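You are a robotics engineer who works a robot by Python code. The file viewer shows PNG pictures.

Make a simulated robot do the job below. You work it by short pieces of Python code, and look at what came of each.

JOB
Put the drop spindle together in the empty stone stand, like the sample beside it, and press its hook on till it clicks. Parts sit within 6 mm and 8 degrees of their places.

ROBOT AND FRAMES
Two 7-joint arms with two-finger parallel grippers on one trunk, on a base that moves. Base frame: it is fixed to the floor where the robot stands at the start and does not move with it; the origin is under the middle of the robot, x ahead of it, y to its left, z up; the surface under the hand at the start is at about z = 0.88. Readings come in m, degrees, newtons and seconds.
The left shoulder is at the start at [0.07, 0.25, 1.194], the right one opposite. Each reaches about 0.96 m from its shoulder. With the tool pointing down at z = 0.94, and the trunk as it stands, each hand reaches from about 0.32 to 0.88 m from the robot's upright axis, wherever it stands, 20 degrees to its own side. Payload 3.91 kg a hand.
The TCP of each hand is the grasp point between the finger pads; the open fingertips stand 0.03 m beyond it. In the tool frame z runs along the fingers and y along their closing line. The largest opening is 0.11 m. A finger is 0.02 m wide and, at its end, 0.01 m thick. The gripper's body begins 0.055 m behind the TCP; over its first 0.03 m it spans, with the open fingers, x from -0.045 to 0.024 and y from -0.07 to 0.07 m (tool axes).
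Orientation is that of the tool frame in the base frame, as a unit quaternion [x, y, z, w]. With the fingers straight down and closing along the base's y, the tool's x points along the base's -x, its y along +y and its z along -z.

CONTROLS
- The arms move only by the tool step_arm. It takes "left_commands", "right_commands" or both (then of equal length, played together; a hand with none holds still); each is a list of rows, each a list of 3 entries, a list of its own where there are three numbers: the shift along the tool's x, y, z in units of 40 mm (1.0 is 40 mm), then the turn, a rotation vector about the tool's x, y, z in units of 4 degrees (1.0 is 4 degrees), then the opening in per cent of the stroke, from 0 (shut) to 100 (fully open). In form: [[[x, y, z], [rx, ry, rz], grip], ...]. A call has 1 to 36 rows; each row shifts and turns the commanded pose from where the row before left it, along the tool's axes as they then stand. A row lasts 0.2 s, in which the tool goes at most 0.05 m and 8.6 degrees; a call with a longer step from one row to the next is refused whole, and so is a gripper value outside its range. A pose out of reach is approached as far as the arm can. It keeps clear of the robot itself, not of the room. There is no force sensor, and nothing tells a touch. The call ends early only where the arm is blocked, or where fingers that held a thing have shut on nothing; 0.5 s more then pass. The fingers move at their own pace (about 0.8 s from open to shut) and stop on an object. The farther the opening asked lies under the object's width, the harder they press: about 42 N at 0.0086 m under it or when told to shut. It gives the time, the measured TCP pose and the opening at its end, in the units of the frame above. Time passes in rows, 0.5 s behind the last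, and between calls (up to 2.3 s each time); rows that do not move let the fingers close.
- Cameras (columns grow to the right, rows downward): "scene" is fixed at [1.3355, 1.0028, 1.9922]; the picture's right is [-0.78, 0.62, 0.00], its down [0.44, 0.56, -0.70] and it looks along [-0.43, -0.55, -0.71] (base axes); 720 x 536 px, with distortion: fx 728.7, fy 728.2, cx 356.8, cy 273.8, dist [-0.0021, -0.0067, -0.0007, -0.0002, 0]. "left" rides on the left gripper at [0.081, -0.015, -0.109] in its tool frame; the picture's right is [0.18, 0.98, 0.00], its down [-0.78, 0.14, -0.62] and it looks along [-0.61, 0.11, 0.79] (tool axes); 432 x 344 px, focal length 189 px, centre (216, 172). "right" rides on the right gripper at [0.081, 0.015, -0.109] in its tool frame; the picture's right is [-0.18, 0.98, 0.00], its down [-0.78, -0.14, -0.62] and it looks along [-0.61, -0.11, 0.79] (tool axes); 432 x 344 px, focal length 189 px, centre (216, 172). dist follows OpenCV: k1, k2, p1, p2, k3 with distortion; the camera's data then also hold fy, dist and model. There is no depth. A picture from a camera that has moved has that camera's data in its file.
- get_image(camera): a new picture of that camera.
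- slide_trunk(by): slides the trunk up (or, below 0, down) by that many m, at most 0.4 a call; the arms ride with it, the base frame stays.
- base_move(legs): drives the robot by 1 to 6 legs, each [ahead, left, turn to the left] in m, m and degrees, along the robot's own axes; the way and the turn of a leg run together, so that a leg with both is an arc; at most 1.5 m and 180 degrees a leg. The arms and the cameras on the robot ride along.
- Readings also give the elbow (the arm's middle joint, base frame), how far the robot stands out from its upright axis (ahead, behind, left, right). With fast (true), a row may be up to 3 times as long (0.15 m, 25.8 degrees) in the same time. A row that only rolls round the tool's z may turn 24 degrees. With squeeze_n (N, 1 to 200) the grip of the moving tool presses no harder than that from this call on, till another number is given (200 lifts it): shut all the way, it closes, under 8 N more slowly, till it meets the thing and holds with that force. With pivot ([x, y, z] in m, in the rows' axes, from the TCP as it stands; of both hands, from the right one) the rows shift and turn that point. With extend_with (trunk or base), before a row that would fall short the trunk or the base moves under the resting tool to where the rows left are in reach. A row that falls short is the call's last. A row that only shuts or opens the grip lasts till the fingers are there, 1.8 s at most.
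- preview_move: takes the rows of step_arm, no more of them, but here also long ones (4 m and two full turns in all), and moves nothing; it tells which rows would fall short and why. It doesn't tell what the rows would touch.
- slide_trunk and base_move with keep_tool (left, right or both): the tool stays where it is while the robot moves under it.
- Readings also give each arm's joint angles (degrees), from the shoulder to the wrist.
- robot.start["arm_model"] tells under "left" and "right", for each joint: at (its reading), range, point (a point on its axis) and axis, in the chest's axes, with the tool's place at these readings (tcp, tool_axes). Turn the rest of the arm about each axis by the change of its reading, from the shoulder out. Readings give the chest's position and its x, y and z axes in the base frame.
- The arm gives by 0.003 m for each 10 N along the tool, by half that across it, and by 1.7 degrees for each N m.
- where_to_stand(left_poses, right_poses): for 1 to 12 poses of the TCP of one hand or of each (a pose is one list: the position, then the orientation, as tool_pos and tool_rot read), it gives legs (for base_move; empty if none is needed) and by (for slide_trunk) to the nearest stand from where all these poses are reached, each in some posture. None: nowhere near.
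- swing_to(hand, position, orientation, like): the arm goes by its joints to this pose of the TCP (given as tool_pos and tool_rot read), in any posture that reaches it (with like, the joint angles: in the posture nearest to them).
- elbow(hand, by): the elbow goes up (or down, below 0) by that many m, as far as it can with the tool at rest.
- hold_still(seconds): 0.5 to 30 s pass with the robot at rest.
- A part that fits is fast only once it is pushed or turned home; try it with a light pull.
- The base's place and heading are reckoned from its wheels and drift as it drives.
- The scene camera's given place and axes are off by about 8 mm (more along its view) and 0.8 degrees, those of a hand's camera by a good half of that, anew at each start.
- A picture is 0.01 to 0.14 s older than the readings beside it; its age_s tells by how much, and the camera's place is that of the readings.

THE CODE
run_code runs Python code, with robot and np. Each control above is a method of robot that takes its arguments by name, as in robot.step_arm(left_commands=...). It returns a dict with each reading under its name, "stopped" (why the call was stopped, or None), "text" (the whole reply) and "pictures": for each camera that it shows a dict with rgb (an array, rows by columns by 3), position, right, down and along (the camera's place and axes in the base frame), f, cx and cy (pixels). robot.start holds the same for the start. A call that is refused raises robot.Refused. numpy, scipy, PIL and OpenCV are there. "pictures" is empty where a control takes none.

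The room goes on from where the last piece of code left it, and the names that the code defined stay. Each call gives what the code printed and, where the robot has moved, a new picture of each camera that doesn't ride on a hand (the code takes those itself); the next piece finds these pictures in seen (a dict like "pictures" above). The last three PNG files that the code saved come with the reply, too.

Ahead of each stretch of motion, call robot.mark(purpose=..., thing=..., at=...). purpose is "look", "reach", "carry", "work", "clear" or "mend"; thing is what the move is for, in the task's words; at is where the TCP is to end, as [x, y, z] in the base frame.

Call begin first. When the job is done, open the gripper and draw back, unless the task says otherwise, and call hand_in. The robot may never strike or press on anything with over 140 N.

Request:
begin()

```text
The code runs in /workdir/runs/start0.
t: 0.0
left_tool_pos: [0.5163, 0.4587, 1.1433]
left_tool_rot: [0.001, 1.0, -0.001, -0.001]
left_gripper_width: 0.1099
left_joint angles: [79.1, 70.2, -54.6, 103.8, 92.3, -115.2, 33.0]
left_elbow: [0.2201, 0.6207, 1.1767]
right_tool_pos: [0.4989, -0.0471, 1.2084]
right_tool_rot: [0.0, 1.0, -0.001, -0.001]
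right_gripper_width: 0.11
right_joint angles: [113.0, 25.6, -86.2, 102.7, -66.7, 98.3, -100.5]
right_elbow: [0.4093, -0.405, 1.3377]
trunk travel left (down, up): [-0.629, 0.311]
robot x, y, heading: [0.0008, -0.0022, -0.1]
stands out: [0.573, 0.29, 0.701, 0.469]
chest position: [0.005, 0.0017, 1.1933]
chest axes: [[1.0, 0.0, -0.0036], [0.0, 1.0, -0.0013], [0.0036, 0.0013, 1.0]]
at 0 s; pictures: scene
```

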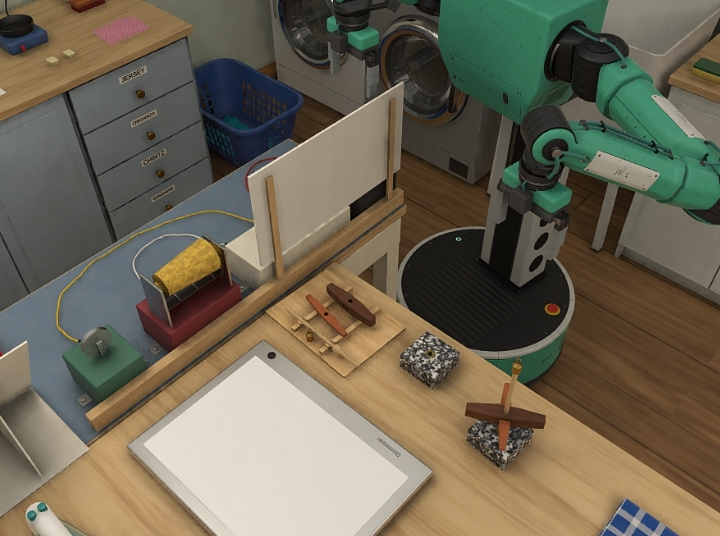

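```python
from PIL import Image
import json
print({k:v for k,v in robot.start.items() if k not in('pictures','text')})
P={}
for c in ['scene','left','right']:
    r=robot.get_image(camera=c)
    p=r['pictures'][c]; P[c]=p
    print(c,{k:v for k,v in p.items() if k!='rgb'})
def save(p,name,box=None,s=3):
    im=Image.fromarray(p['rgb'])
    if box: im=im.crop(box)
    im=im.resize((int(im.width*s),int(im.height*s)),Image.LANCZOS); im.save(name)
save(P['scene'],'a.png',(260,250,570,490),4)
save(P['left'],'b.png'); save(P['right'],'c.png')
```

```text
{'stopped': None, 't': 0.0, 'left_tool_pos': [0.5163, 0.4587, 1.1433], 'left_tool_rot': [0.001, 1.0, -0.001, -0.001], 'left_gripper_width': 0.1099, 'left_joint angles': [79.1, 70.2, -54.6, 103.8, 92.3, -115.2, 33.0], 'left_elbow': [0.2201, 0.6207, 1.1767], 'right_tool_pos': [0.4989, -0.0471, 1.2084], 'right_tool_rot': [0.0, 1.0, -0.001, -0.001], 'right_gripper_width': 0.11, 'right_joint angles': [113.0, 25.6, -86.2, 102.7, -66.7, 98.3, -100.5], 'right_elbow': [0.4093, -0.405, 1.3377], 'trunk travel left (down, up)': [-0.629, 0.311], 'robot x, y, heading': [0.0008, -0.0022, -0.1], 'stands out': [0.573, 0.29, 0.701, 0.469], 'chest position': [0.005, 0.0017, 1.1933], 'chest axes': [[1.0, 0.0, -0.0036], [0.0, 1.0, -0.0013], [0.0036, 0.0013, 1.0]], 'arm_model': {'left': {'at': [79.09, 70.17, -54.57, 103.76, 92.34, -115.19, 32.96], 'range': [[-66.0, 170.0], [-23.0, 147.0], [-147.0, 147.0], [2.0, 144.0], [-164.0, 164.0], [-115.0, 115.0], [-172.0, 172.0]], 'point': [[0.0657, 0.1728, 0.0008], [0.0657, 0.2484, 0.0009], [0.1057, 0.3613, -0.0065], [0.2162, 0.6192, -0.0153], [0.3164, 0.5778, 0.0364], [0.5068, 0.4538, 0.1445], [0.5072, 0.4539, 0.0895]], 'axis': [[0.0, -1.0, -0.0013], [0.1857, -0.0013, 0.9826], [-0.3333, -0.9408, 0.0617], [0.3846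, -0.1955, -0.9022], [-0.7568, 0.4928, -0.4294], [-0.5437, -0.8393, -0.0048], [-0.0061, -0.0017, 1.0]], 'slides': [False, False, False, False, False, False, False], 'tcp': [0.508, 0.4542, -0.0455], 'tool_axes': [[-1.0, -0.0003, -0.0061], [-0.0004, 1.0, 0.0017], [0.0061, 0.0017, -1.0]]}, 'right': {'at': [112.96, 25.58, -86.25, 102.71, -66.71, 98.31, -100.45], 'range': [[-66.0, 170.0], [-23.0, 147.0], [-147.0, 147.0], [2.0, 144.0], [-164.0, 164.0], [-115.0, 115.0], [-172.0, 172.0]], 'point': [[0.0657, -0.176, 0.0003], [0.0657, -0.2516, 0.0002], [0.1652, -0.3035, 0.0428], [0.4048, -0.4065, 0.1466], [0.4438, -0.2958, 0.1719], [0.4887, -0.051, 0.209], [0.4891, -0.0509, 0.154]], 'axis': [[0.0, -1.0, -0.0013], [0.3935, 0.0012, -0.9193], [0.8293, -0.4322, 0.3543], [-0.4186, -0.0602, 0.9062], [0.1788, 0.9728, 0.1472], [-0.9834, 0.1816, -0.0059], [0.0063, 0.0017, -1.0]], 'slides': [False, False, False, False, False, False, False], 'tcp': [0.4899, -0.0507, 0.019], 'tool_axes': [[-1.0, 0.0002, -0.0063], [0.0002, 1.0, 0.0017], [0.0063, 0.0017, -1.0]]}}}
scene {'position': array([1.3355, 1.0028, 1.9922]), 'right': array([-0.7838,  0.621 ,  0.    ]), 'down': array([ 0.4435,  0.5598, -0.7   ]), 'along': array([-0.4347, -0.5486, -0.7142]), 'f': 728.7, 'cx': 356.8, 'cy': 273.8, 'fy': 728.2, 'dist': array([-0.0021, -0.0067, -0.0007, -0.0002,  0.    ]), 'model': 'radial', 'age_s': 0.097}
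left {'position': array([0.4351, 0.4433, 1.2514]), 'right': array([-0.1786,  0.9839, -0.001 ]), 'down': array([0.7769, 0.1417, 0.6135]), 'along': array([ 0.6037,  0.1088, -0.7897]), 'f': 188.9, 'cx': 216.0, 'cy': 172.0, 'age_s': 0.026}
right {'position': array([ 0.4189, -0.0339,  1.3168]), 'right': array([ 1.801e-01,  9.837e-01, -2.000e-04]), 'down': array([ 0.7755, -0.1419,  0.6153]), 'along': array([ 0.6052, -0.111 , -0.7883]), 'f': 188.9, 'cx': 216.0, 'cy': 172.0, 'age_s': 0.019}
at 0 s; pictures: a.png, b.png, c.png
```

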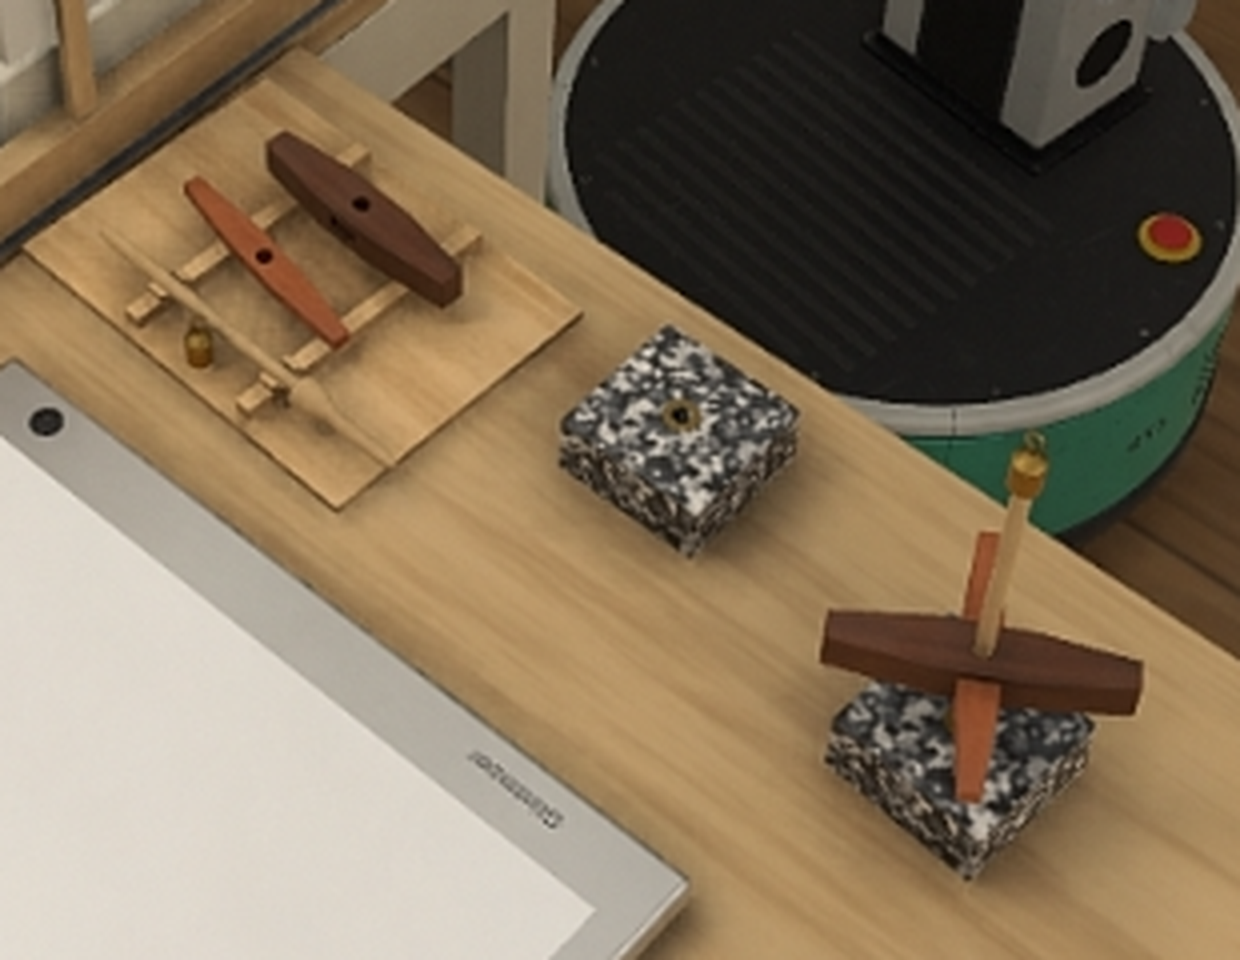

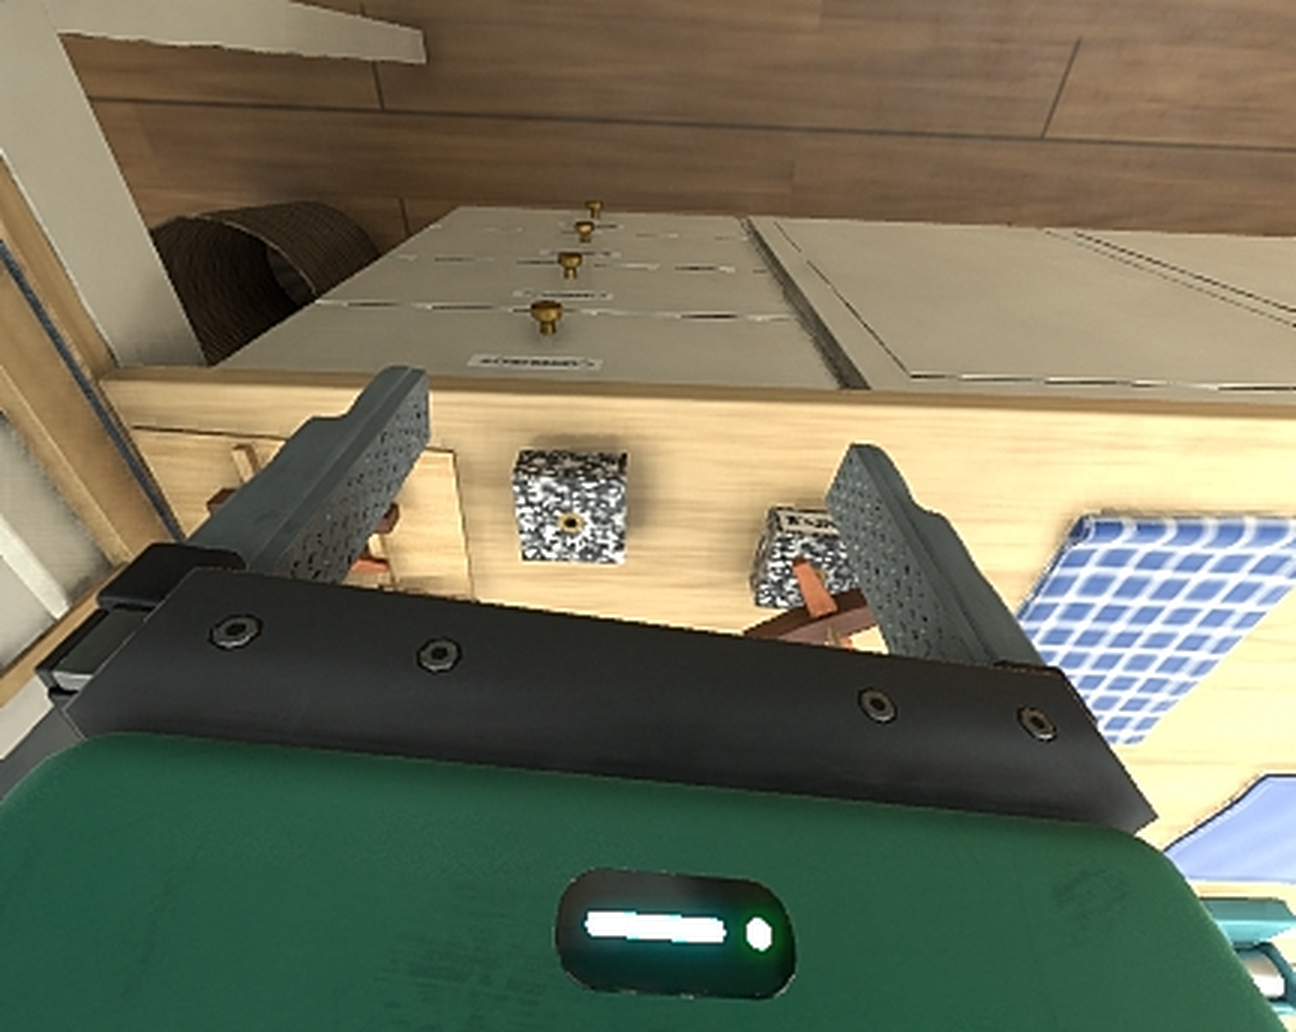

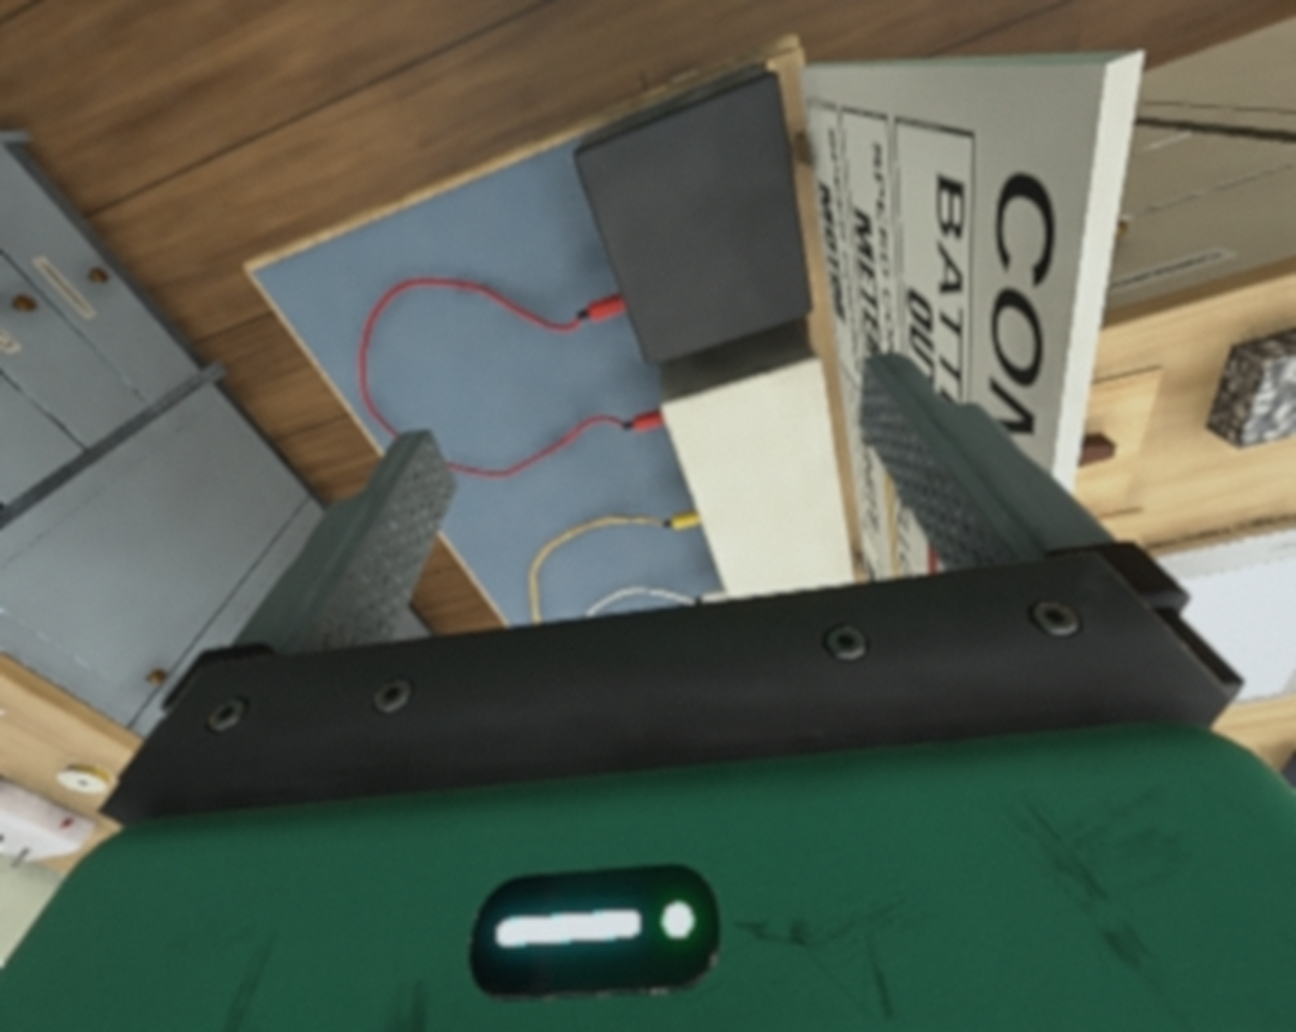

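```python
import cv2
from scipy.spatial.transform import Rotation as Rot
def grab(c,n=6):
    ps=[robot.get_image(camera=c)['pictures'][c] for i in range(n)]
    p=dict(ps[-1]); p['rgb']=np.clip(np.mean([q['rgb'].astype(float) for q in ps],0)+.5,0,255).astype(np.uint8)
    return p
S0=grab('scene',10); L0=grab('left',6); R0=grab('right',6)
def ray(p,u,v):
    fx=p['f']; fy=p.get('fy',fx)
    x=(u-p['cx'])/fx; y=(v-p['cy'])/fy
    if 'dist' in p:
        K=np.array([[fx,0,p['cx']],[0,fy,p['cy']],[0,0,1]])
        x,y=cv2.undistortPoints(np.array([[[u,v]]],float),K,np.array(p['dist']))[0,0]
    d=p['along']+x*p['right']+y*p['down']; return d/np.linalg.norm(d)
def onz(p,u,v,z):
    d=ray(p,u,v); return p['position']+d*(z-p['position'][2])/d[2]
def proj(p,X):
    d=np.array(X)-p['position']; z=d@p['along']; x=d@p['right']/z; y=d@p['down']/z
    if 'dist' in p:
        k1,k2,p1,p2,k3=p['dist']; r2=x*x+y*y; k=1+k1*r2+k2*r2*r2
        x,y=x*k+2*p1*x*y+p2*(r2+2*x*x), y*k+p1*(r2+2*y*y)+2*p2*x*y
    return np.array([p['cx']+p['f']*x,p['cy']+p.get('fy',p['f'])*y])
def tri(obs):
    A=np.zeros((3,3));b=np.zeros(3)
    for p,u,v in obs:
        d=ray(p,u,v);M=np.eye(3)-np.outer(d,d);A+=M;b+=M@p['position']
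    X=np.linalg.solve(A,b)
    return X,[np.round(proj(p,X)-[u,v],1) for p,u,v in obs]
from PIL import ImageDraw
def zoom(p,name,box,s=8,step=10,pts=None,gamma=1):
    a=p['rgb']
    if gamma!=1: a=(255*(a/255.)**gamma).astype(np.uint8)
    im=Image.fromarray(a).crop(box); im=im.resize((im.width*s,im.height*s),Image.BICUBIC)
    d=ImageDraw.Draw(im)
    for u in range((box[0]//step+1)*step,box[2],step):
        x=(u-box[0]+.5)*s; d.line([x,0,x,8],fill='cyan'); d.text((x+2,8),str(u),fill='cyan')
        for v in range((box[1]//step+1)*step,box[3],step):
            y=(v-box[1]+.5)*s; d.point([x,y],fill='cyan')
    for v in range((box[1]//step+1)*step,box[3],step):
        y=(v-box[1]+.5)*s; d.line([0,y,8,y],fill='cyan'); d.text((10,y-4),str(v),fill='cyan')
    for q in (pts if pts is not None else []):
        x=(q[0]-box[0]+.5)*s;y=(q[1]-box[1]+.5)*s; d.ellipse([x-2,y-2,x+2,y+2],fill='lime')
    im.save(name)
zoom(S0,'a.png',(280,270,390,380),10,gamma=.8)
zoom(S0,'b.png',(450,350,560,480),9,gamma=.8)
zoom(L0,'c.png',(150,130,310,230),8)
np.set_printoptions(precision=4,suppress=True)
print(tri([(S0,430,353.3),(L0,190,174)]))
```

```text
(array([0.7051, 0.4301, 0.9212]), [array([1.3, 0.9]), array([-1.2,  0.4])])
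at 0 s; pictures: a.png, b.png, c.png
```

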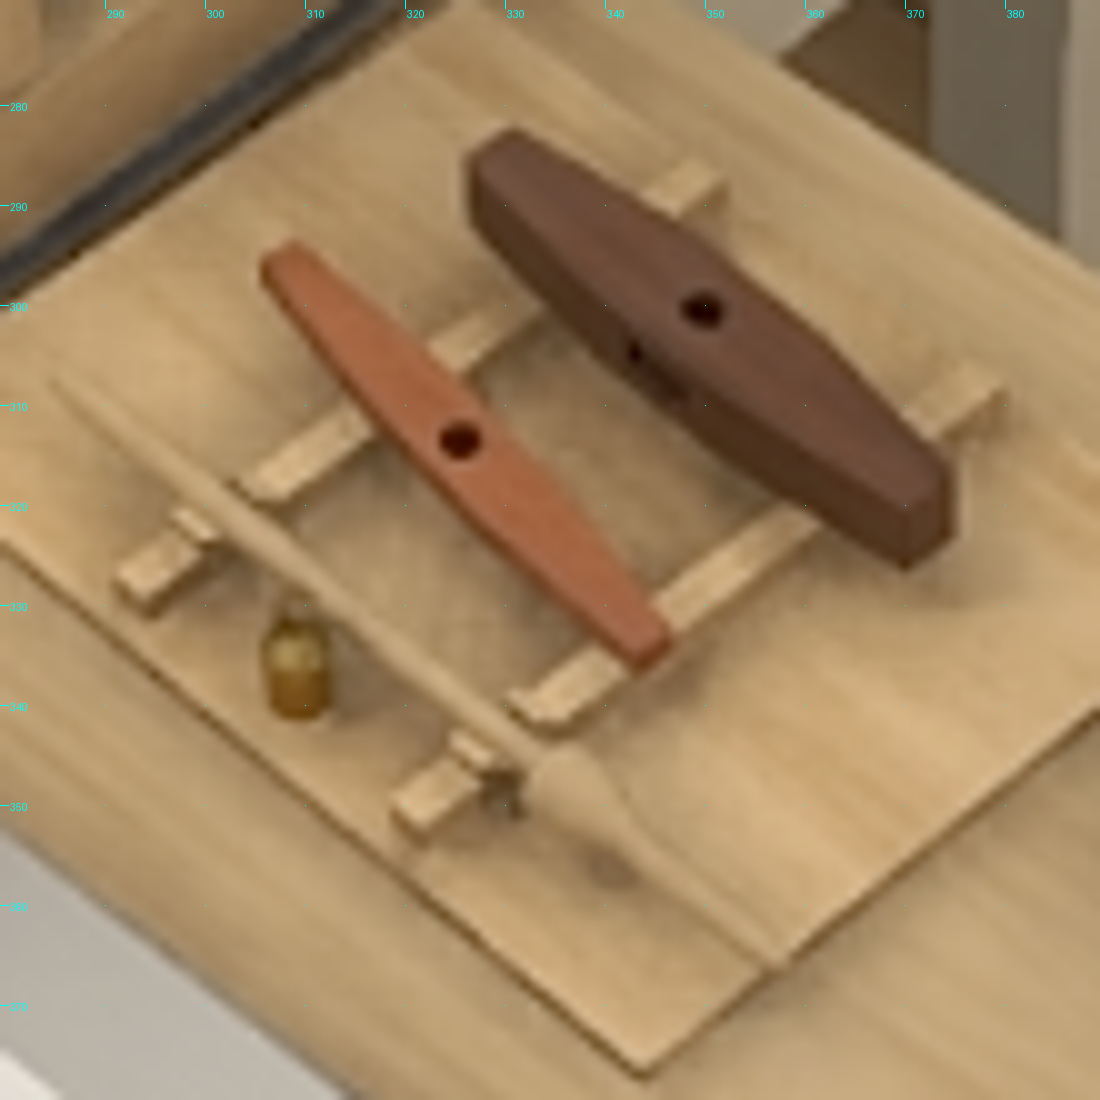

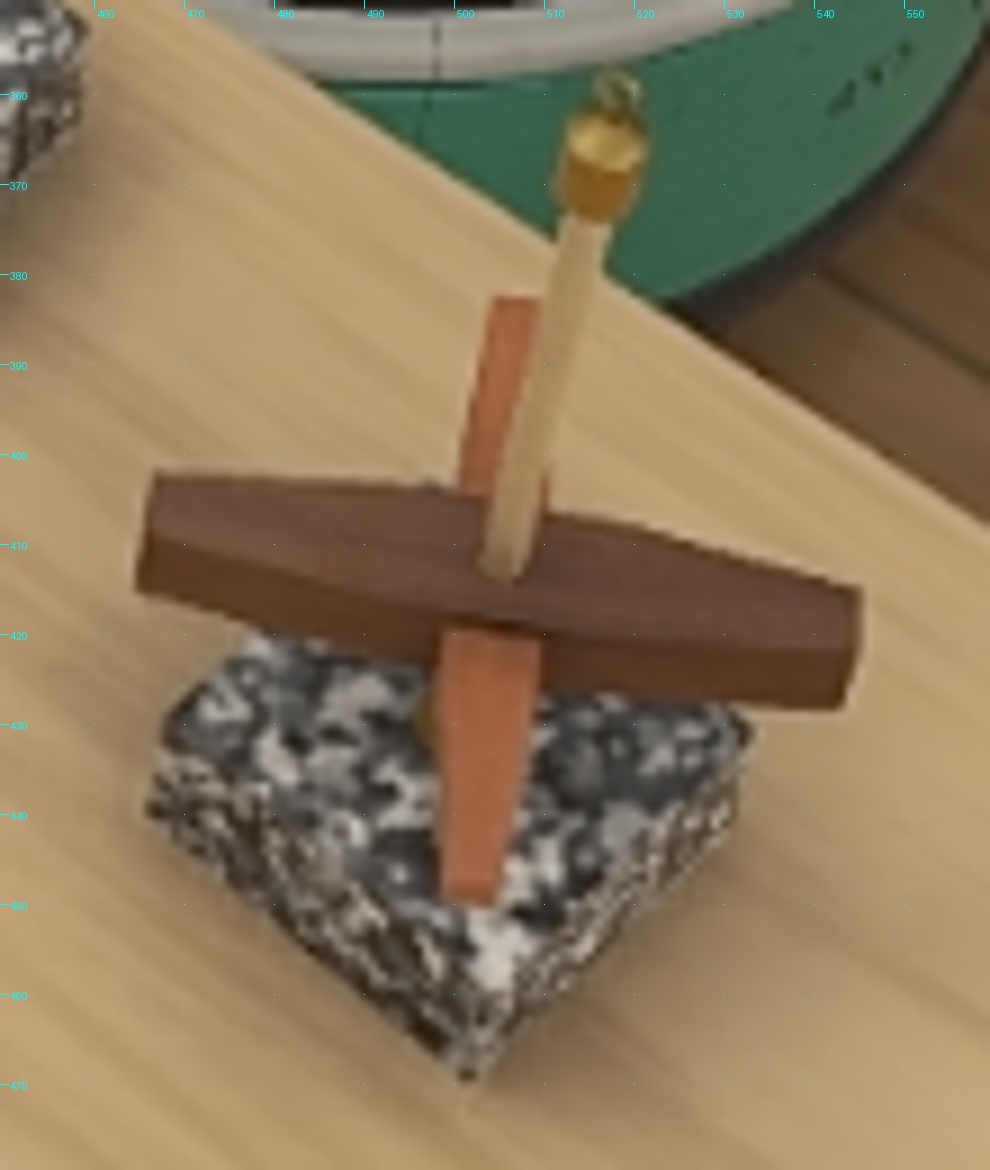

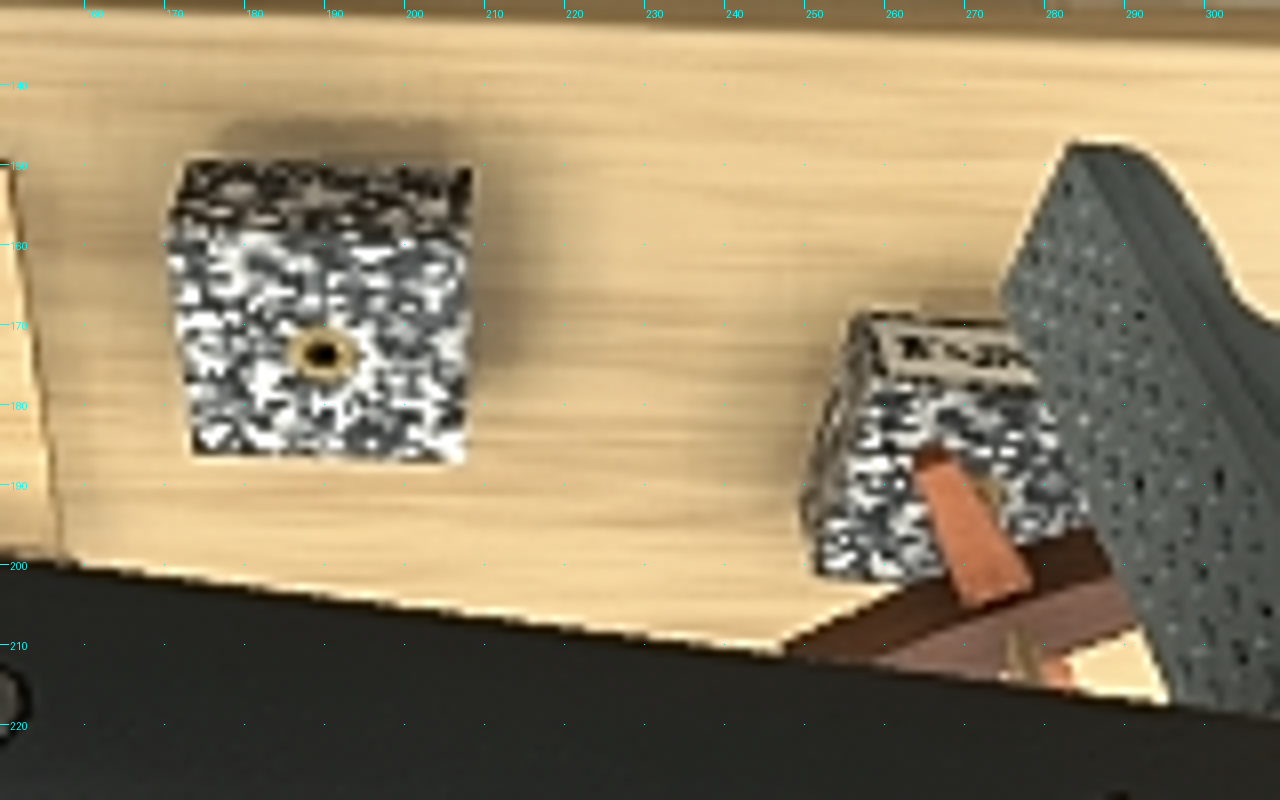

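```python
def pr(n,u,v,z,p=S0): print(n,onz(p,u,v,z))
for n,u,v in [('tray c1',343.6,377),('tray c2',405,328.5),('tray c3',266,311),('tray c4',327,270),('table corner',335,261),('table edge',570,415)]: pr(n,u,v,.882)
print(tri([(S0,405,328.5),(L0,151,150)]))
print('stand corner top',tri([(S0,459.5,353),(L0,208.3,159.5)]),tri([(S0,400,355.5),(L0,173.5,186)]))
for n,u,v in [('thick hole',349.8,300.4),('thick e1',328.5,284),('thick e2',372.5,318.5)]: pr(n,u,v,.918)
for n,u,v in [('thin hole',325.5,313.4),('thin e1',307.5,294.7),('thin e2',345,333.7)]: pr(n,u,v,.905)
for n,u,v in [('sh e1',284.5,307),('sh bulb',334,346),('sh e2',357.5,365.7),('rail1a',292.5,328),('rail1b',350.5,286.5),('rail2a',320,350.5),('rail2b',378.5,306.5)]: pr(n,u,v,.898)
pr('cap',309.3,338.7,.884)
pr('sample',499.5,429.5,.92)
print('board',tri([(S0,402.5,82),(R0,380,17)]))
for n,u,v in [('board foot',279,277),('board foot2',390,197),('rail',90,413),('rail',403,192)]: pr(n,u,v,.90)
X=onz(S0,499.5,429.5,.92)
for z in np.arange(.92,1.12,.01): print(round(z,2),proj(S0,[X[0],X[1],z]))
zoom(S0,'a.png',(200,50,460,400),3,step=20)
```

```text
tray c1 [0.8474 0.347  0.882 ]
tray c2 [0.6793 0.3289 0.882 ]
tray c3 [0.8701 0.1185 0.882 ]
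tray c4 [0.7028 0.1014 0.882 ]
table corner [0.6727 0.0901 0.882 ]
table edge [0.5805 0.6658 0.882 ]
(array([0.6813, 0.335 , 0.8853]), [array([1.4, 1.3]), array([-1.6,  0.4])])
stand corner top (array([0.6604, 0.4637, 0.9201]), [array([1.8, 1. ]), array([-1.7,  0.5])]) (array([0.7507, 0.396 , 0.9177]), [array([0.7, 0.6]), array([-0.6,  0.2])])
thick hole [0.7387 0.2272 0.918 ]
thick e1 [0.7449 0.1647 0.918 ]
thick e2 [0.7335 0.2922 0.918 ]
thin hole [0.7908 0.2154 0.905 ]
thin e1 [0.7892 0.1521 0.905 ]
thin e2 [0.7924 0.2807 0.905 ]
sh e1 [0.8417 0.1453 0.898 ]
sh bulb [0.8242 0.2872 0.898 ]
sh e2 [0.8181 0.352  0.898 ]
rail1a [0.8607 0.2007 0.898 ]
rail1b [0.7026 0.1831 0.898 ]
rail2a [0.8517 0.2793 0.898 ]
rail2b [0.6926 0.2618 0.898 ]
cap [0.8445 0.2334 0.884 ]
sample [0.7232 0.6217 0.92  ]
board (array([0.4365, 0.0321, 1.208 ]), [array([ 4.3, -1.3]), array([-19.7,  22.2])])
board foot [0.804  0.0702 0.9   ]
board foot2 [0.4534 0.0147 0.9   ]
rail [1.2548 0.1414 0.9   ]
rail [0.4175 0.0197 0.9   ]
0.92 [499.5244 429.5419]
0.93 [500.3523 426.3172]
0.94 [501.1899 423.0548]
0.95 [502.0372 419.7541]
0.96 [502.8945 416.4143]
0.97 [503.762  413.0349]
0.98 [504.6397 409.6151]
0.99 [505.528  406.1541]
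1.0 [506.427  402.6513]
1.01 [507.3369 399.1058]
1.02 [508.2579 395.5169]
1.03 [509.1902 391.8838]
1.04 [510.134  388.2057]
1.05 [511.0895 384.4816]
1.06 [512.057  380.7109]
1.07 [513.0366 376.8925]
1.08 [514.0286 373.0255]
1.09 [515.0333 369.1091]
1.1 [516.0508 365.1423]
1.11 [517.0815 361.1241]
1.12 [518.1256 357.0535]
at 0 s; pictures: a.png
```

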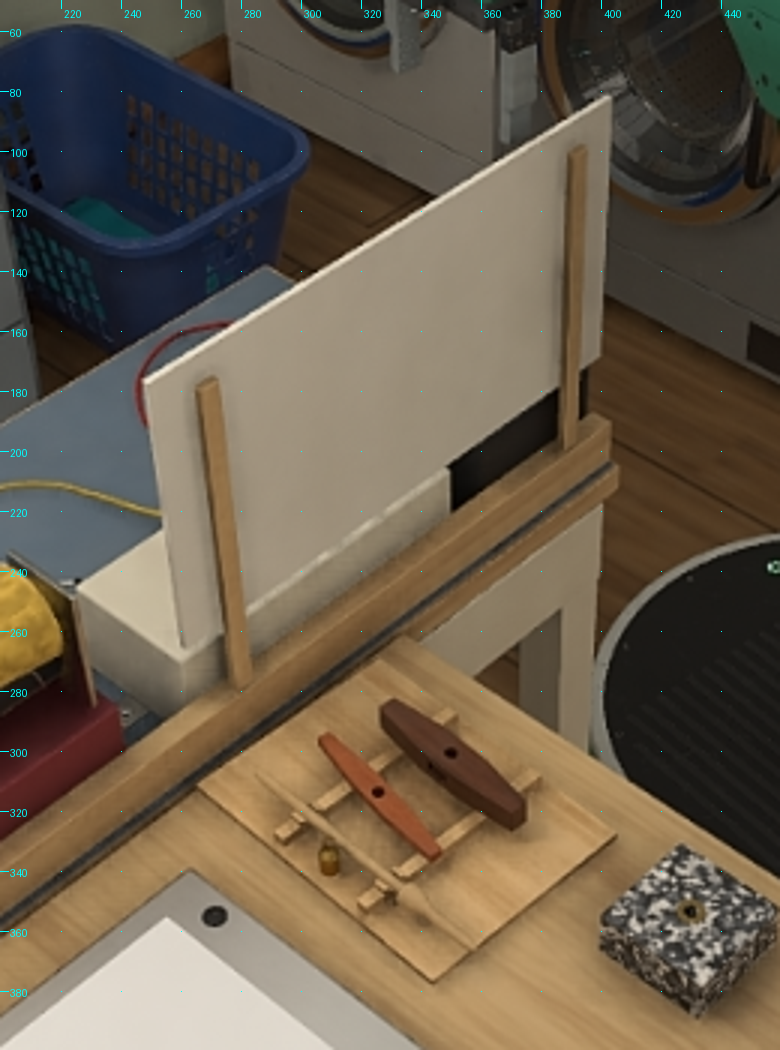

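```python
from scipy.optimize import least_squares
AM=robot.start['arm_model']['left']
CH=np.array(robot.start['chest position']); CA=np.array(robot.start['chest axes']).T
lo,hi=np.array(AM['range']).T
def fk(q,ch=None,full=False):
    ch=CH if ch is None else ch
    R=np.eye(3);t=np.zeros(3);pts=[]
    for i in range(7):
        a=np.array(AM['axis'][i]);a/=np.linalg.norm(a);p=np.array(AM['point'][i])
        pts.append(ch+CA@(R@p+t))
        Ri=Rot.from_rotvec(a*np.radians(q[i]-AM['at'][i])).as_matrix()
        t=t+R@(p-Ri@p);R=R@Ri
    X=ch+CA@(R@np.array(AM['tcp'])+t);M=CA@R@np.array(AM['tool_axes']).T
    return (X,M,np.array(pts)) if full else (X,M)
def ik(X,M,q0,ch=None,w=2e-5):
    def f(q):
        x,m=fk(q,ch); return np.r_[x-X,.2*Rot.from_matrix(m@M.T).as_rotvec(),w*(q-q0)]
    s=least_squares(f,np.clip(q0,lo+1.1,hi-1.1),bounds=(lo+1,hi-1)); return s.x,np.linalg.norm(s.fun[:6])
def ori(yaw,tilt,roll=0):
    # d = horizontal direction (yaw) of tool x when tool is straight down; tilt>0: fingers point towards d ; roll about d
    d=np.array([np.cos(np.radians(yaw)),np.sin(np.radians(yaw)),0]);e=np.array([0,0,1.]);t=np.radians(tilt)
    z=np.sin(t)*d-np.cos(t)*e;x=np.cos(t)*d+np.sin(t)*e
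    return Rot.from_rotvec(d*np.radians(roll)).as_matrix()@np.c_[x,np.cross(z,x),z]
np.set_printoptions(precision=4,suppress=True,linewidth=160)
print(fk(AM['at']))
poses=[('shaft pick',[.828,.245,.92],ori(-83,-22)),('shaft place',[.69,.435,.99],ori(-10,68)),
('thin pick',[.79,.265,.92],ori(-91,30)),('thin ins0',[.61,.215,.925],ori(5,30)),('thin ins1',[.69,.22,.925],ori(5,30)),
('thick pick',[.735,.28,.92],ori(-85,40)),('thick place',[.665,.46,1.13],ori(-40,40)),('thick place',[.665,.46,.98],ori(-40,40)),('cap',[.83,.233,.91],ori(0,40)),('cap pl',[.69,.43,1.11],ori(0,40))]
for dx in [0,.08]:
  for q0 in [np.array(AM['at']),np.array([79,50,-54,70,-88,90,-50.])]:
    print(dx,q0)
    for n,X,M in poses:
        q,e=ik(np.array(X),M,q0,CH+[dx,0,0]); print('  ',n,np.round(q),round(e,4),fk(q,CH+[dx,0,0],True)[2][3])
# board top
for u,v in [(248.5,176),(402.5,82)]:
    for z in [1.12,1.14,1.16,1.18]: print(u,v,onz(S0,u,v,z), onz(R0,380,17,z))
for z in [.2,.25,.3]: print([onz(S0,u,v,z) for u,v in [(398,280),(420,325),(490,357),(574,300)]])
print(onz(S0,394,300,.55),onz(S0,400,222,.83))
```

```text
(array([0.5128, 0.4558, 1.1454]), array([[-1.    , -0.0004,  0.0025],
       [-0.0003,  1.    ,  0.0004],
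       [-0.0025,  0.0004, -1.    ]]))
0 [  79.09   70.17  -54.57  103.76   92.34 -115.19   32.96]
   shaft pick [ 82.  -3. -83.   6.  61. -89. 107.] 0.0035 [0.4662 0.212  1.1431]
   shaft place [ 114.   66. -142.  103.  163.   21.  120.] 0.0001 [0.2332 0.6118 1.2501]
   thin pick [ 71.  25. -57.  40.  90. -87.  98.] 0.0 [0.4237 0.404  1.0835]
   thin ins0 [  81.   48.  -95.  113.   50.  -73. -102.] 0.0 [0.3502 0.5334 1.1483]
   thin ins1 [  82.   42.  -94.   98.   54.  -68. -111.] 0.0 [0.3763 0.505  1.1481]
   thick pick [ 62.  38. -54.  61. 100. -80. 108.] 0.0 [0.3632 0.4834 1.0507]
   thick place [ 70.  68. -50.  88.  97. -74. 156.] 0.0 [0.2315 0.6142 1.1488]
   thick place [ 56.  69. -56.  88.  97. -56. 150.] 0.0 [0.2095 0.6175 1.1152]
   cap [ 102.   23. -146.   63.  152.  -12.  171.] 0.0664 [0.4395 0.3945 1.2533]
   cap pl [ 134.   57. -146.   86.  128.  -36.  171.] 0.0743 [0.2455 0.5807 1.3371]
0 [ 79.  50. -54.  70. -88.  90. -50.]
   shaft pick [  82.   -3.  -84.    6. -118.   89.  -73.] 0.0035 [0.4662 0.2119 1.1432]
   shaft place [  18.   33.    5.  103. -137.   54.   -7.] 0.0 [0.1917 0.4719 0.8829]
   thin pick [ 72.  25. -59.  40. -88.  87. -82.] 0.0 [0.424  0.4055 1.0865]
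   thin ins0 [  43.   38.  -47.  113. -146.   94.   55.] 0.0 [0.3033 0.4851 0.9676]
   thin ins1 [  51.   34.  -50.   98. -144.   88.   49.] 0.0 [0.3421 0.4636 0.9907]
   thick pick [ 61.  38. -53.  61. -81.  80. -72.] 0.0 [0.3631 0.4818 1.0479]
   thick place [ 70.  68. -50.  88. -83.  74. -24.] 0.0 [0.2318 0.6139 1.148 ]
   thick place [ 56.  69. -55.  88. -83.  57. -30.] 0.0 [0.2096 0.6172 1.1139]
   cap [  58.   26.  -52.   70. -147.   65.   35.] 0.0 [0.3866 0.4114 1.0076]
   cap pl [  64.   61.  -46.   99. -120.   78.   29.] 0.0 [0.2649 0.5918 1.1164]
0.08 [  79.09   70.17  -54.57  103.76   92.34 -115.19   32.96]
   shaft pick [  73.   19.  -70.   57.   52. -107.  128.] 0.0 [0.5192 0.3655 1.0875]
   shaft place [ 119.   79. -146.  115.  163.   23.  110.] 0.0061 [0.2344 0.6407 1.222 ]
   thin pick [ 63.  38. -57.  68.  93. -84. 112.] 0.0 [0.4441 0.4852 1.0556]
   thin ins0 [ 80.  53. -97. 127.  46. -78. -94.] 0.0 [0.4045 0.5561 1.1451]
   thin ins1 [  81.   49.  -95.  113.   50.  -73. -103.] 0.0 [0.4267 0.5367 1.1478]
   thick pick [ 56.  50. -57.  82. 104. -73. 116.] 0.0 [0.3827 0.5447 1.0529]
   thick place [ 71.  81. -56. 102. 104. -68. 159.] 0.0 [0.2292 0.6425 1.1784]
   thick place [ 59.  82. -66. 102. 102. -48. 152.] 0.0 [0.218  0.6437 1.1627]
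   cap [ 106.   32. -146.   81.  149.   -3.  171.] 0.085 [0.4872 0.4516 1.2747]
   cap pl [ 142.   71. -146.   98.  119.  -42.  171.] 0.0937 [0.25   0.6254 1.2923]
0.08 [ 79.  50. -54.  70. -88.  90. -50.]
   shaft pick [  79.   21.  -84.   57. -116.  101.  -48.] 0.0 [0.5253 0.3733 1.1235]
   shaft place [   9.   24.   19.  116. -137.   64.  -15.] 0.0 [0.2238 0.4203 0.8385]
   thin pick [ 64.  39. -59.  68. -86.  84. -68.] 0.0 [0.4446 0.4876 1.061 ]
   thin ins0 [  35.   41.  -44.  127. -149.  100.   59.] 0.0 [0.3422 0.5025 0.9486]
   thin ins1 [  43.   39.  -47.  113. -146.   94.   54.] 0.0 [0.3809 0.4889 0.9692]
   thick pick [ 55.  49. -54.  82. -78.  75. -63.] 0.0 [0.3818 0.5412 1.0444]
   thick place [ 70.  81. -55. 102. -76.  68. -21.] 0.0 [0.2298 0.6424 1.1766]
   thick place [ 58.  82. -64. 102. -78.  48. -28.] 0.0 [0.2179 0.6436 1.1614]
   cap [  48.   32.  -46.   90. -151.   74.   40.] 0.0 [0.4184 0.4486 0.9715]
   cap pl [  63.   73.  -49.  113. -115.   75.   37.] 0.0 [0.2744 0.6281 1.1462]
248.5 176 [ 0.8042 -0.0041  1.12  ] [0.438  0.0969 1.12  ]
248.5 176 [0.8164 0.019  1.14  ] [0.436  0.0836 1.14  ]
248.5 176 [0.8286 0.042  1.16  ] [0.4341 0.0703 1.16  ]
248.5 176 [0.8408 0.0651 1.18  ] [0.4321 0.057  1.18  ]
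402.5 82 [ 0.3469 -0.0787  1.12  ] [0.438  0.0969 1.12  ]
402.5 82 [ 0.3695 -0.0539  1.14  ] [0.436  0.0836 1.14  ]
402.5 82 [ 0.3922 -0.0291  1.16  ] [0.4341 0.0703 1.16  ]
402.5 82 [ 0.4149 -0.0043  1.18  ] [0.4321 0.057  1.18  ]
[array([ 0.1528, -0.2632,  0.2   ]), array([ 0.2286, -0.0662,  0.2   ]), array([0.1456, 0.1655, 0.2   ]), array([-0.2458,  0.1709,  0.2   ])]
[array([ 0.1858, -0.2279,  0.25  ]), array([ 0.2595, -0.0364,  0.25  ]), array([0.1788, 0.1889, 0.25  ]), array([-0.2017,  0.1941,  0.25  ])]
[array([ 0.2188, -0.1926,  0.3   ]), array([ 0.2904, -0.0065,  0.3   ]), array([0.212 , 0.2123, 0.3   ]), array([-0.1576,  0.2173,  0.3   ])]
[0.4407 0.0339 0.55  ] [0.4387 0.0379 0.83  ]
at 0 s; pictures: none, as the robot has not moved
```

```python
X=np.array([.775,.28,1.02]);M=ori(-83,15,12)
q,e=ik(X,M,np.array([79,40,-60,60,-95,90,-60.]));print(np.round(q),e)
q0=np.array(AM['at'])
for s in np.linspace(0,1,7): print(fk(q0+(q-q0)*s)[0])
V={}
def note_view(name,n=5):
    rs=[robot.get_image(camera='left') for i in range(n)]
    p=dict(rs[-1]['pictures']['left']); p['rgb']=np.clip(np.mean([r['pictures']['left']['rgb'].astype(float) for r in rs[1:]],0)+.5,0,255).astype(np.uint8)
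    p['r']={k:v for k,v in rs[-1].items() if k not in('pictures',)}
    p['S']=grab('scene',6)
    V[name]=p; return p
p=note_view('v0'); print(p['r'])
robot.mark(purpose='reach',thing='spindle shaft',at=[.825,.255,.92])
try:
    r=robot.swing_to(hand='left',position=X.tolist(),orientation=Rot.from_matrix(M).as_quat().tolist(),like=q.tolist()); print(r['text'])
    p=note_view('v1'); save(p,'a.png')
except robot.Refused as e: print(e)
```

```text
[  77.   36.  -63.   67. -102.   84.  -58.] 2.0174671366018376e-06
[0.5128 0.4558 1.1454]
[0.6806 0.473  1.1779]
[0.7834 0.4602 1.2736]
[0.8126 0.3709 1.3361]
[0.8062 0.2546 1.2851]
[0.7948 0.212  1.1426]
[0.775 0.28  1.02 ]
{'stopped': None, 'text': 'taken', 'taken': ''}
t: 5.9
left_tool_pos: [0.775, 0.2805, 1.0192]
left_tool_rot: [0.73, -0.662, 0.167, 0.009]
left_gripper_width: 0.1099
left_joint angles: [76.9, 36.6, -63.7, 68.4, -101.2, 84.1, -56.6]
left_elbow: [0.397, 0.4771, 1.129]
right_tool_pos: [0.4988, -0.0481, 1.2088]
right_tool_rot: [0.0, 1.0, -0.001, -0.001]
right_gripper_width: 0.11
right_joint angles: [113.1, 25.5, -86.2, 102.8, -66.6, 98.4, -100.3]
right_elbow: [0.4098, -0.4035, 1.3388]
trunk travel left (down, up): [-0.629, 0.311]
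robot x, y, heading: [0.0008, -0.0022, -0.1]
stands out: [0.846, 0.29, 0.558, 0.469]
chest position: [0.0055, 0.0, 1.1921]
chest axes: [[1.0, 0.0, -0.0044], [0.0, 1.0, -0.0007], [0.0044, 0.0007, 1.0]]
at 6 s; pictures: scene, a.png
```

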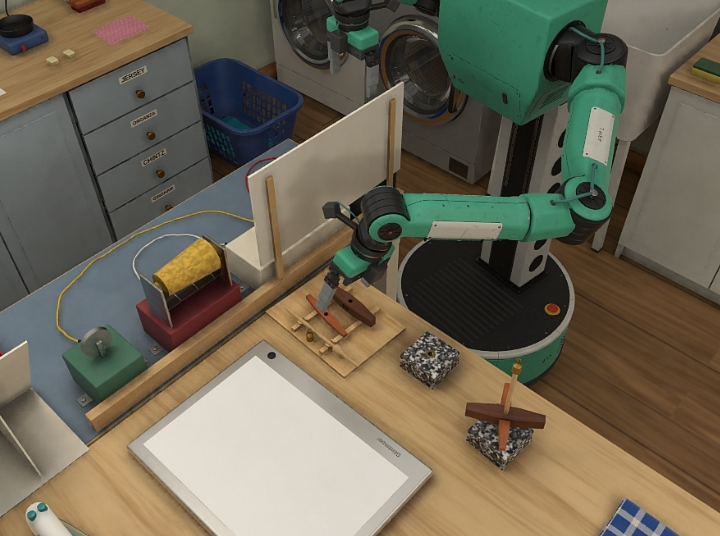

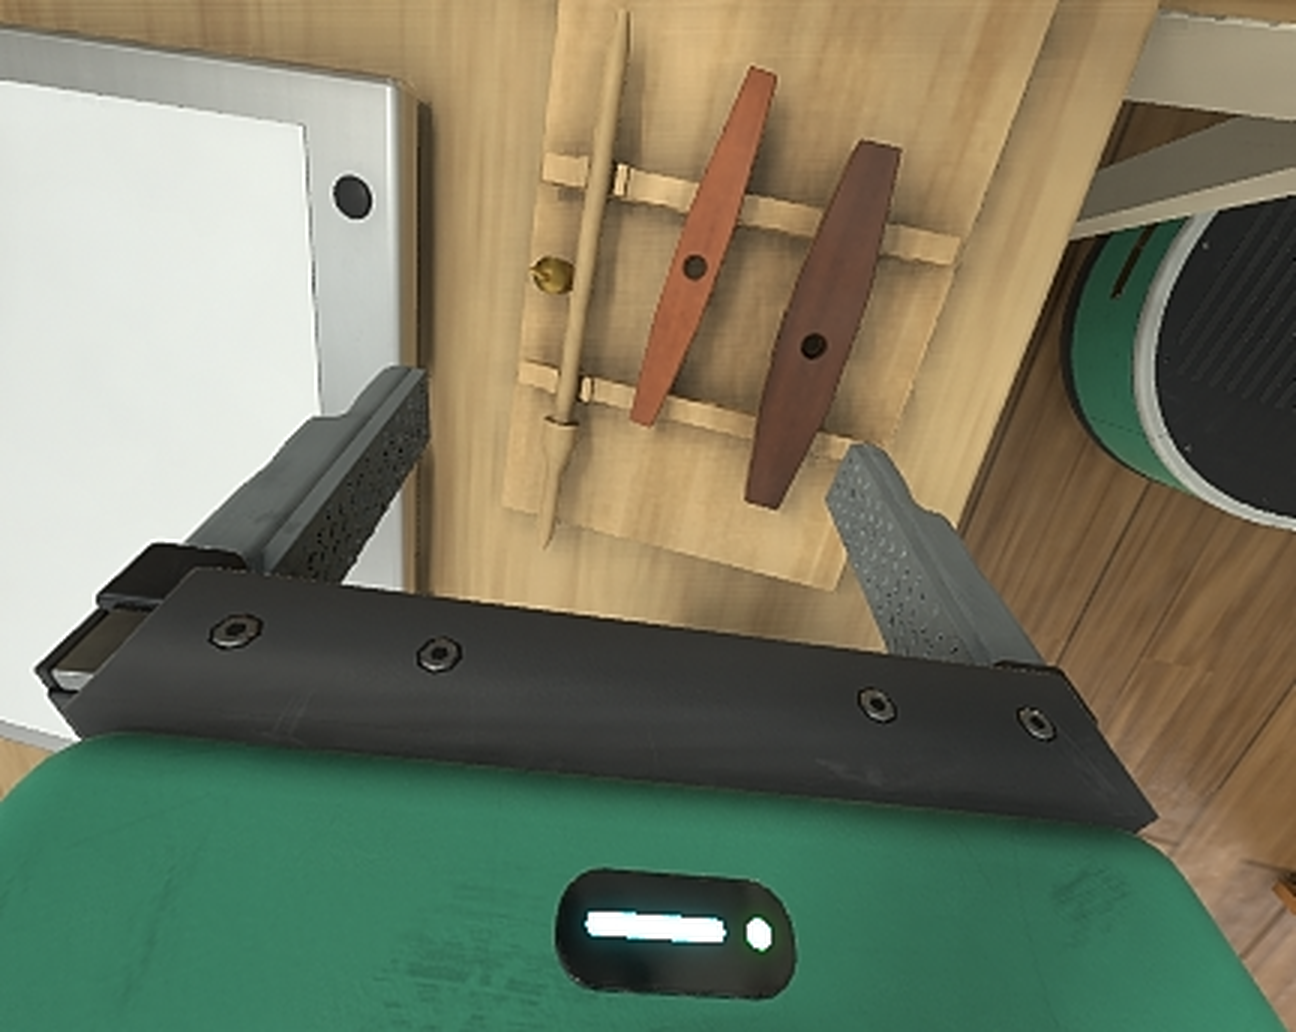

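```python
p=V['v1']; print({k:v for k,v in p.items() if k not in('rgb','S')})
zoom(p,'a.png',(160,0,330,110),8)
zoom(p,'b.png',(160,100,330,210),8)
zoom(p['S'],'c.png',(290,170,430,330),7,gamma=.7,pts=[proj(S0,p['position']),proj(S0,[.775,.2805,1.0192])])
```

```text
{'position': array([0.7692, 0.2308, 1.1482]), 'right': array([-0.9428, -0.2932, -0.1585]), 'down': array([-0.3315,  0.8746,  0.3539]), 'along': array([ 0.0349,  0.3862, -0.9218]), 'f': 188.9, 'cx': 216.0, 'cy': 172.0, 'age_s': 0.028, 'r': {'stopped': None, 'text': 'taken', 'taken': ''}}
at 6 s; pictures: a.png, b.png, c.png
```

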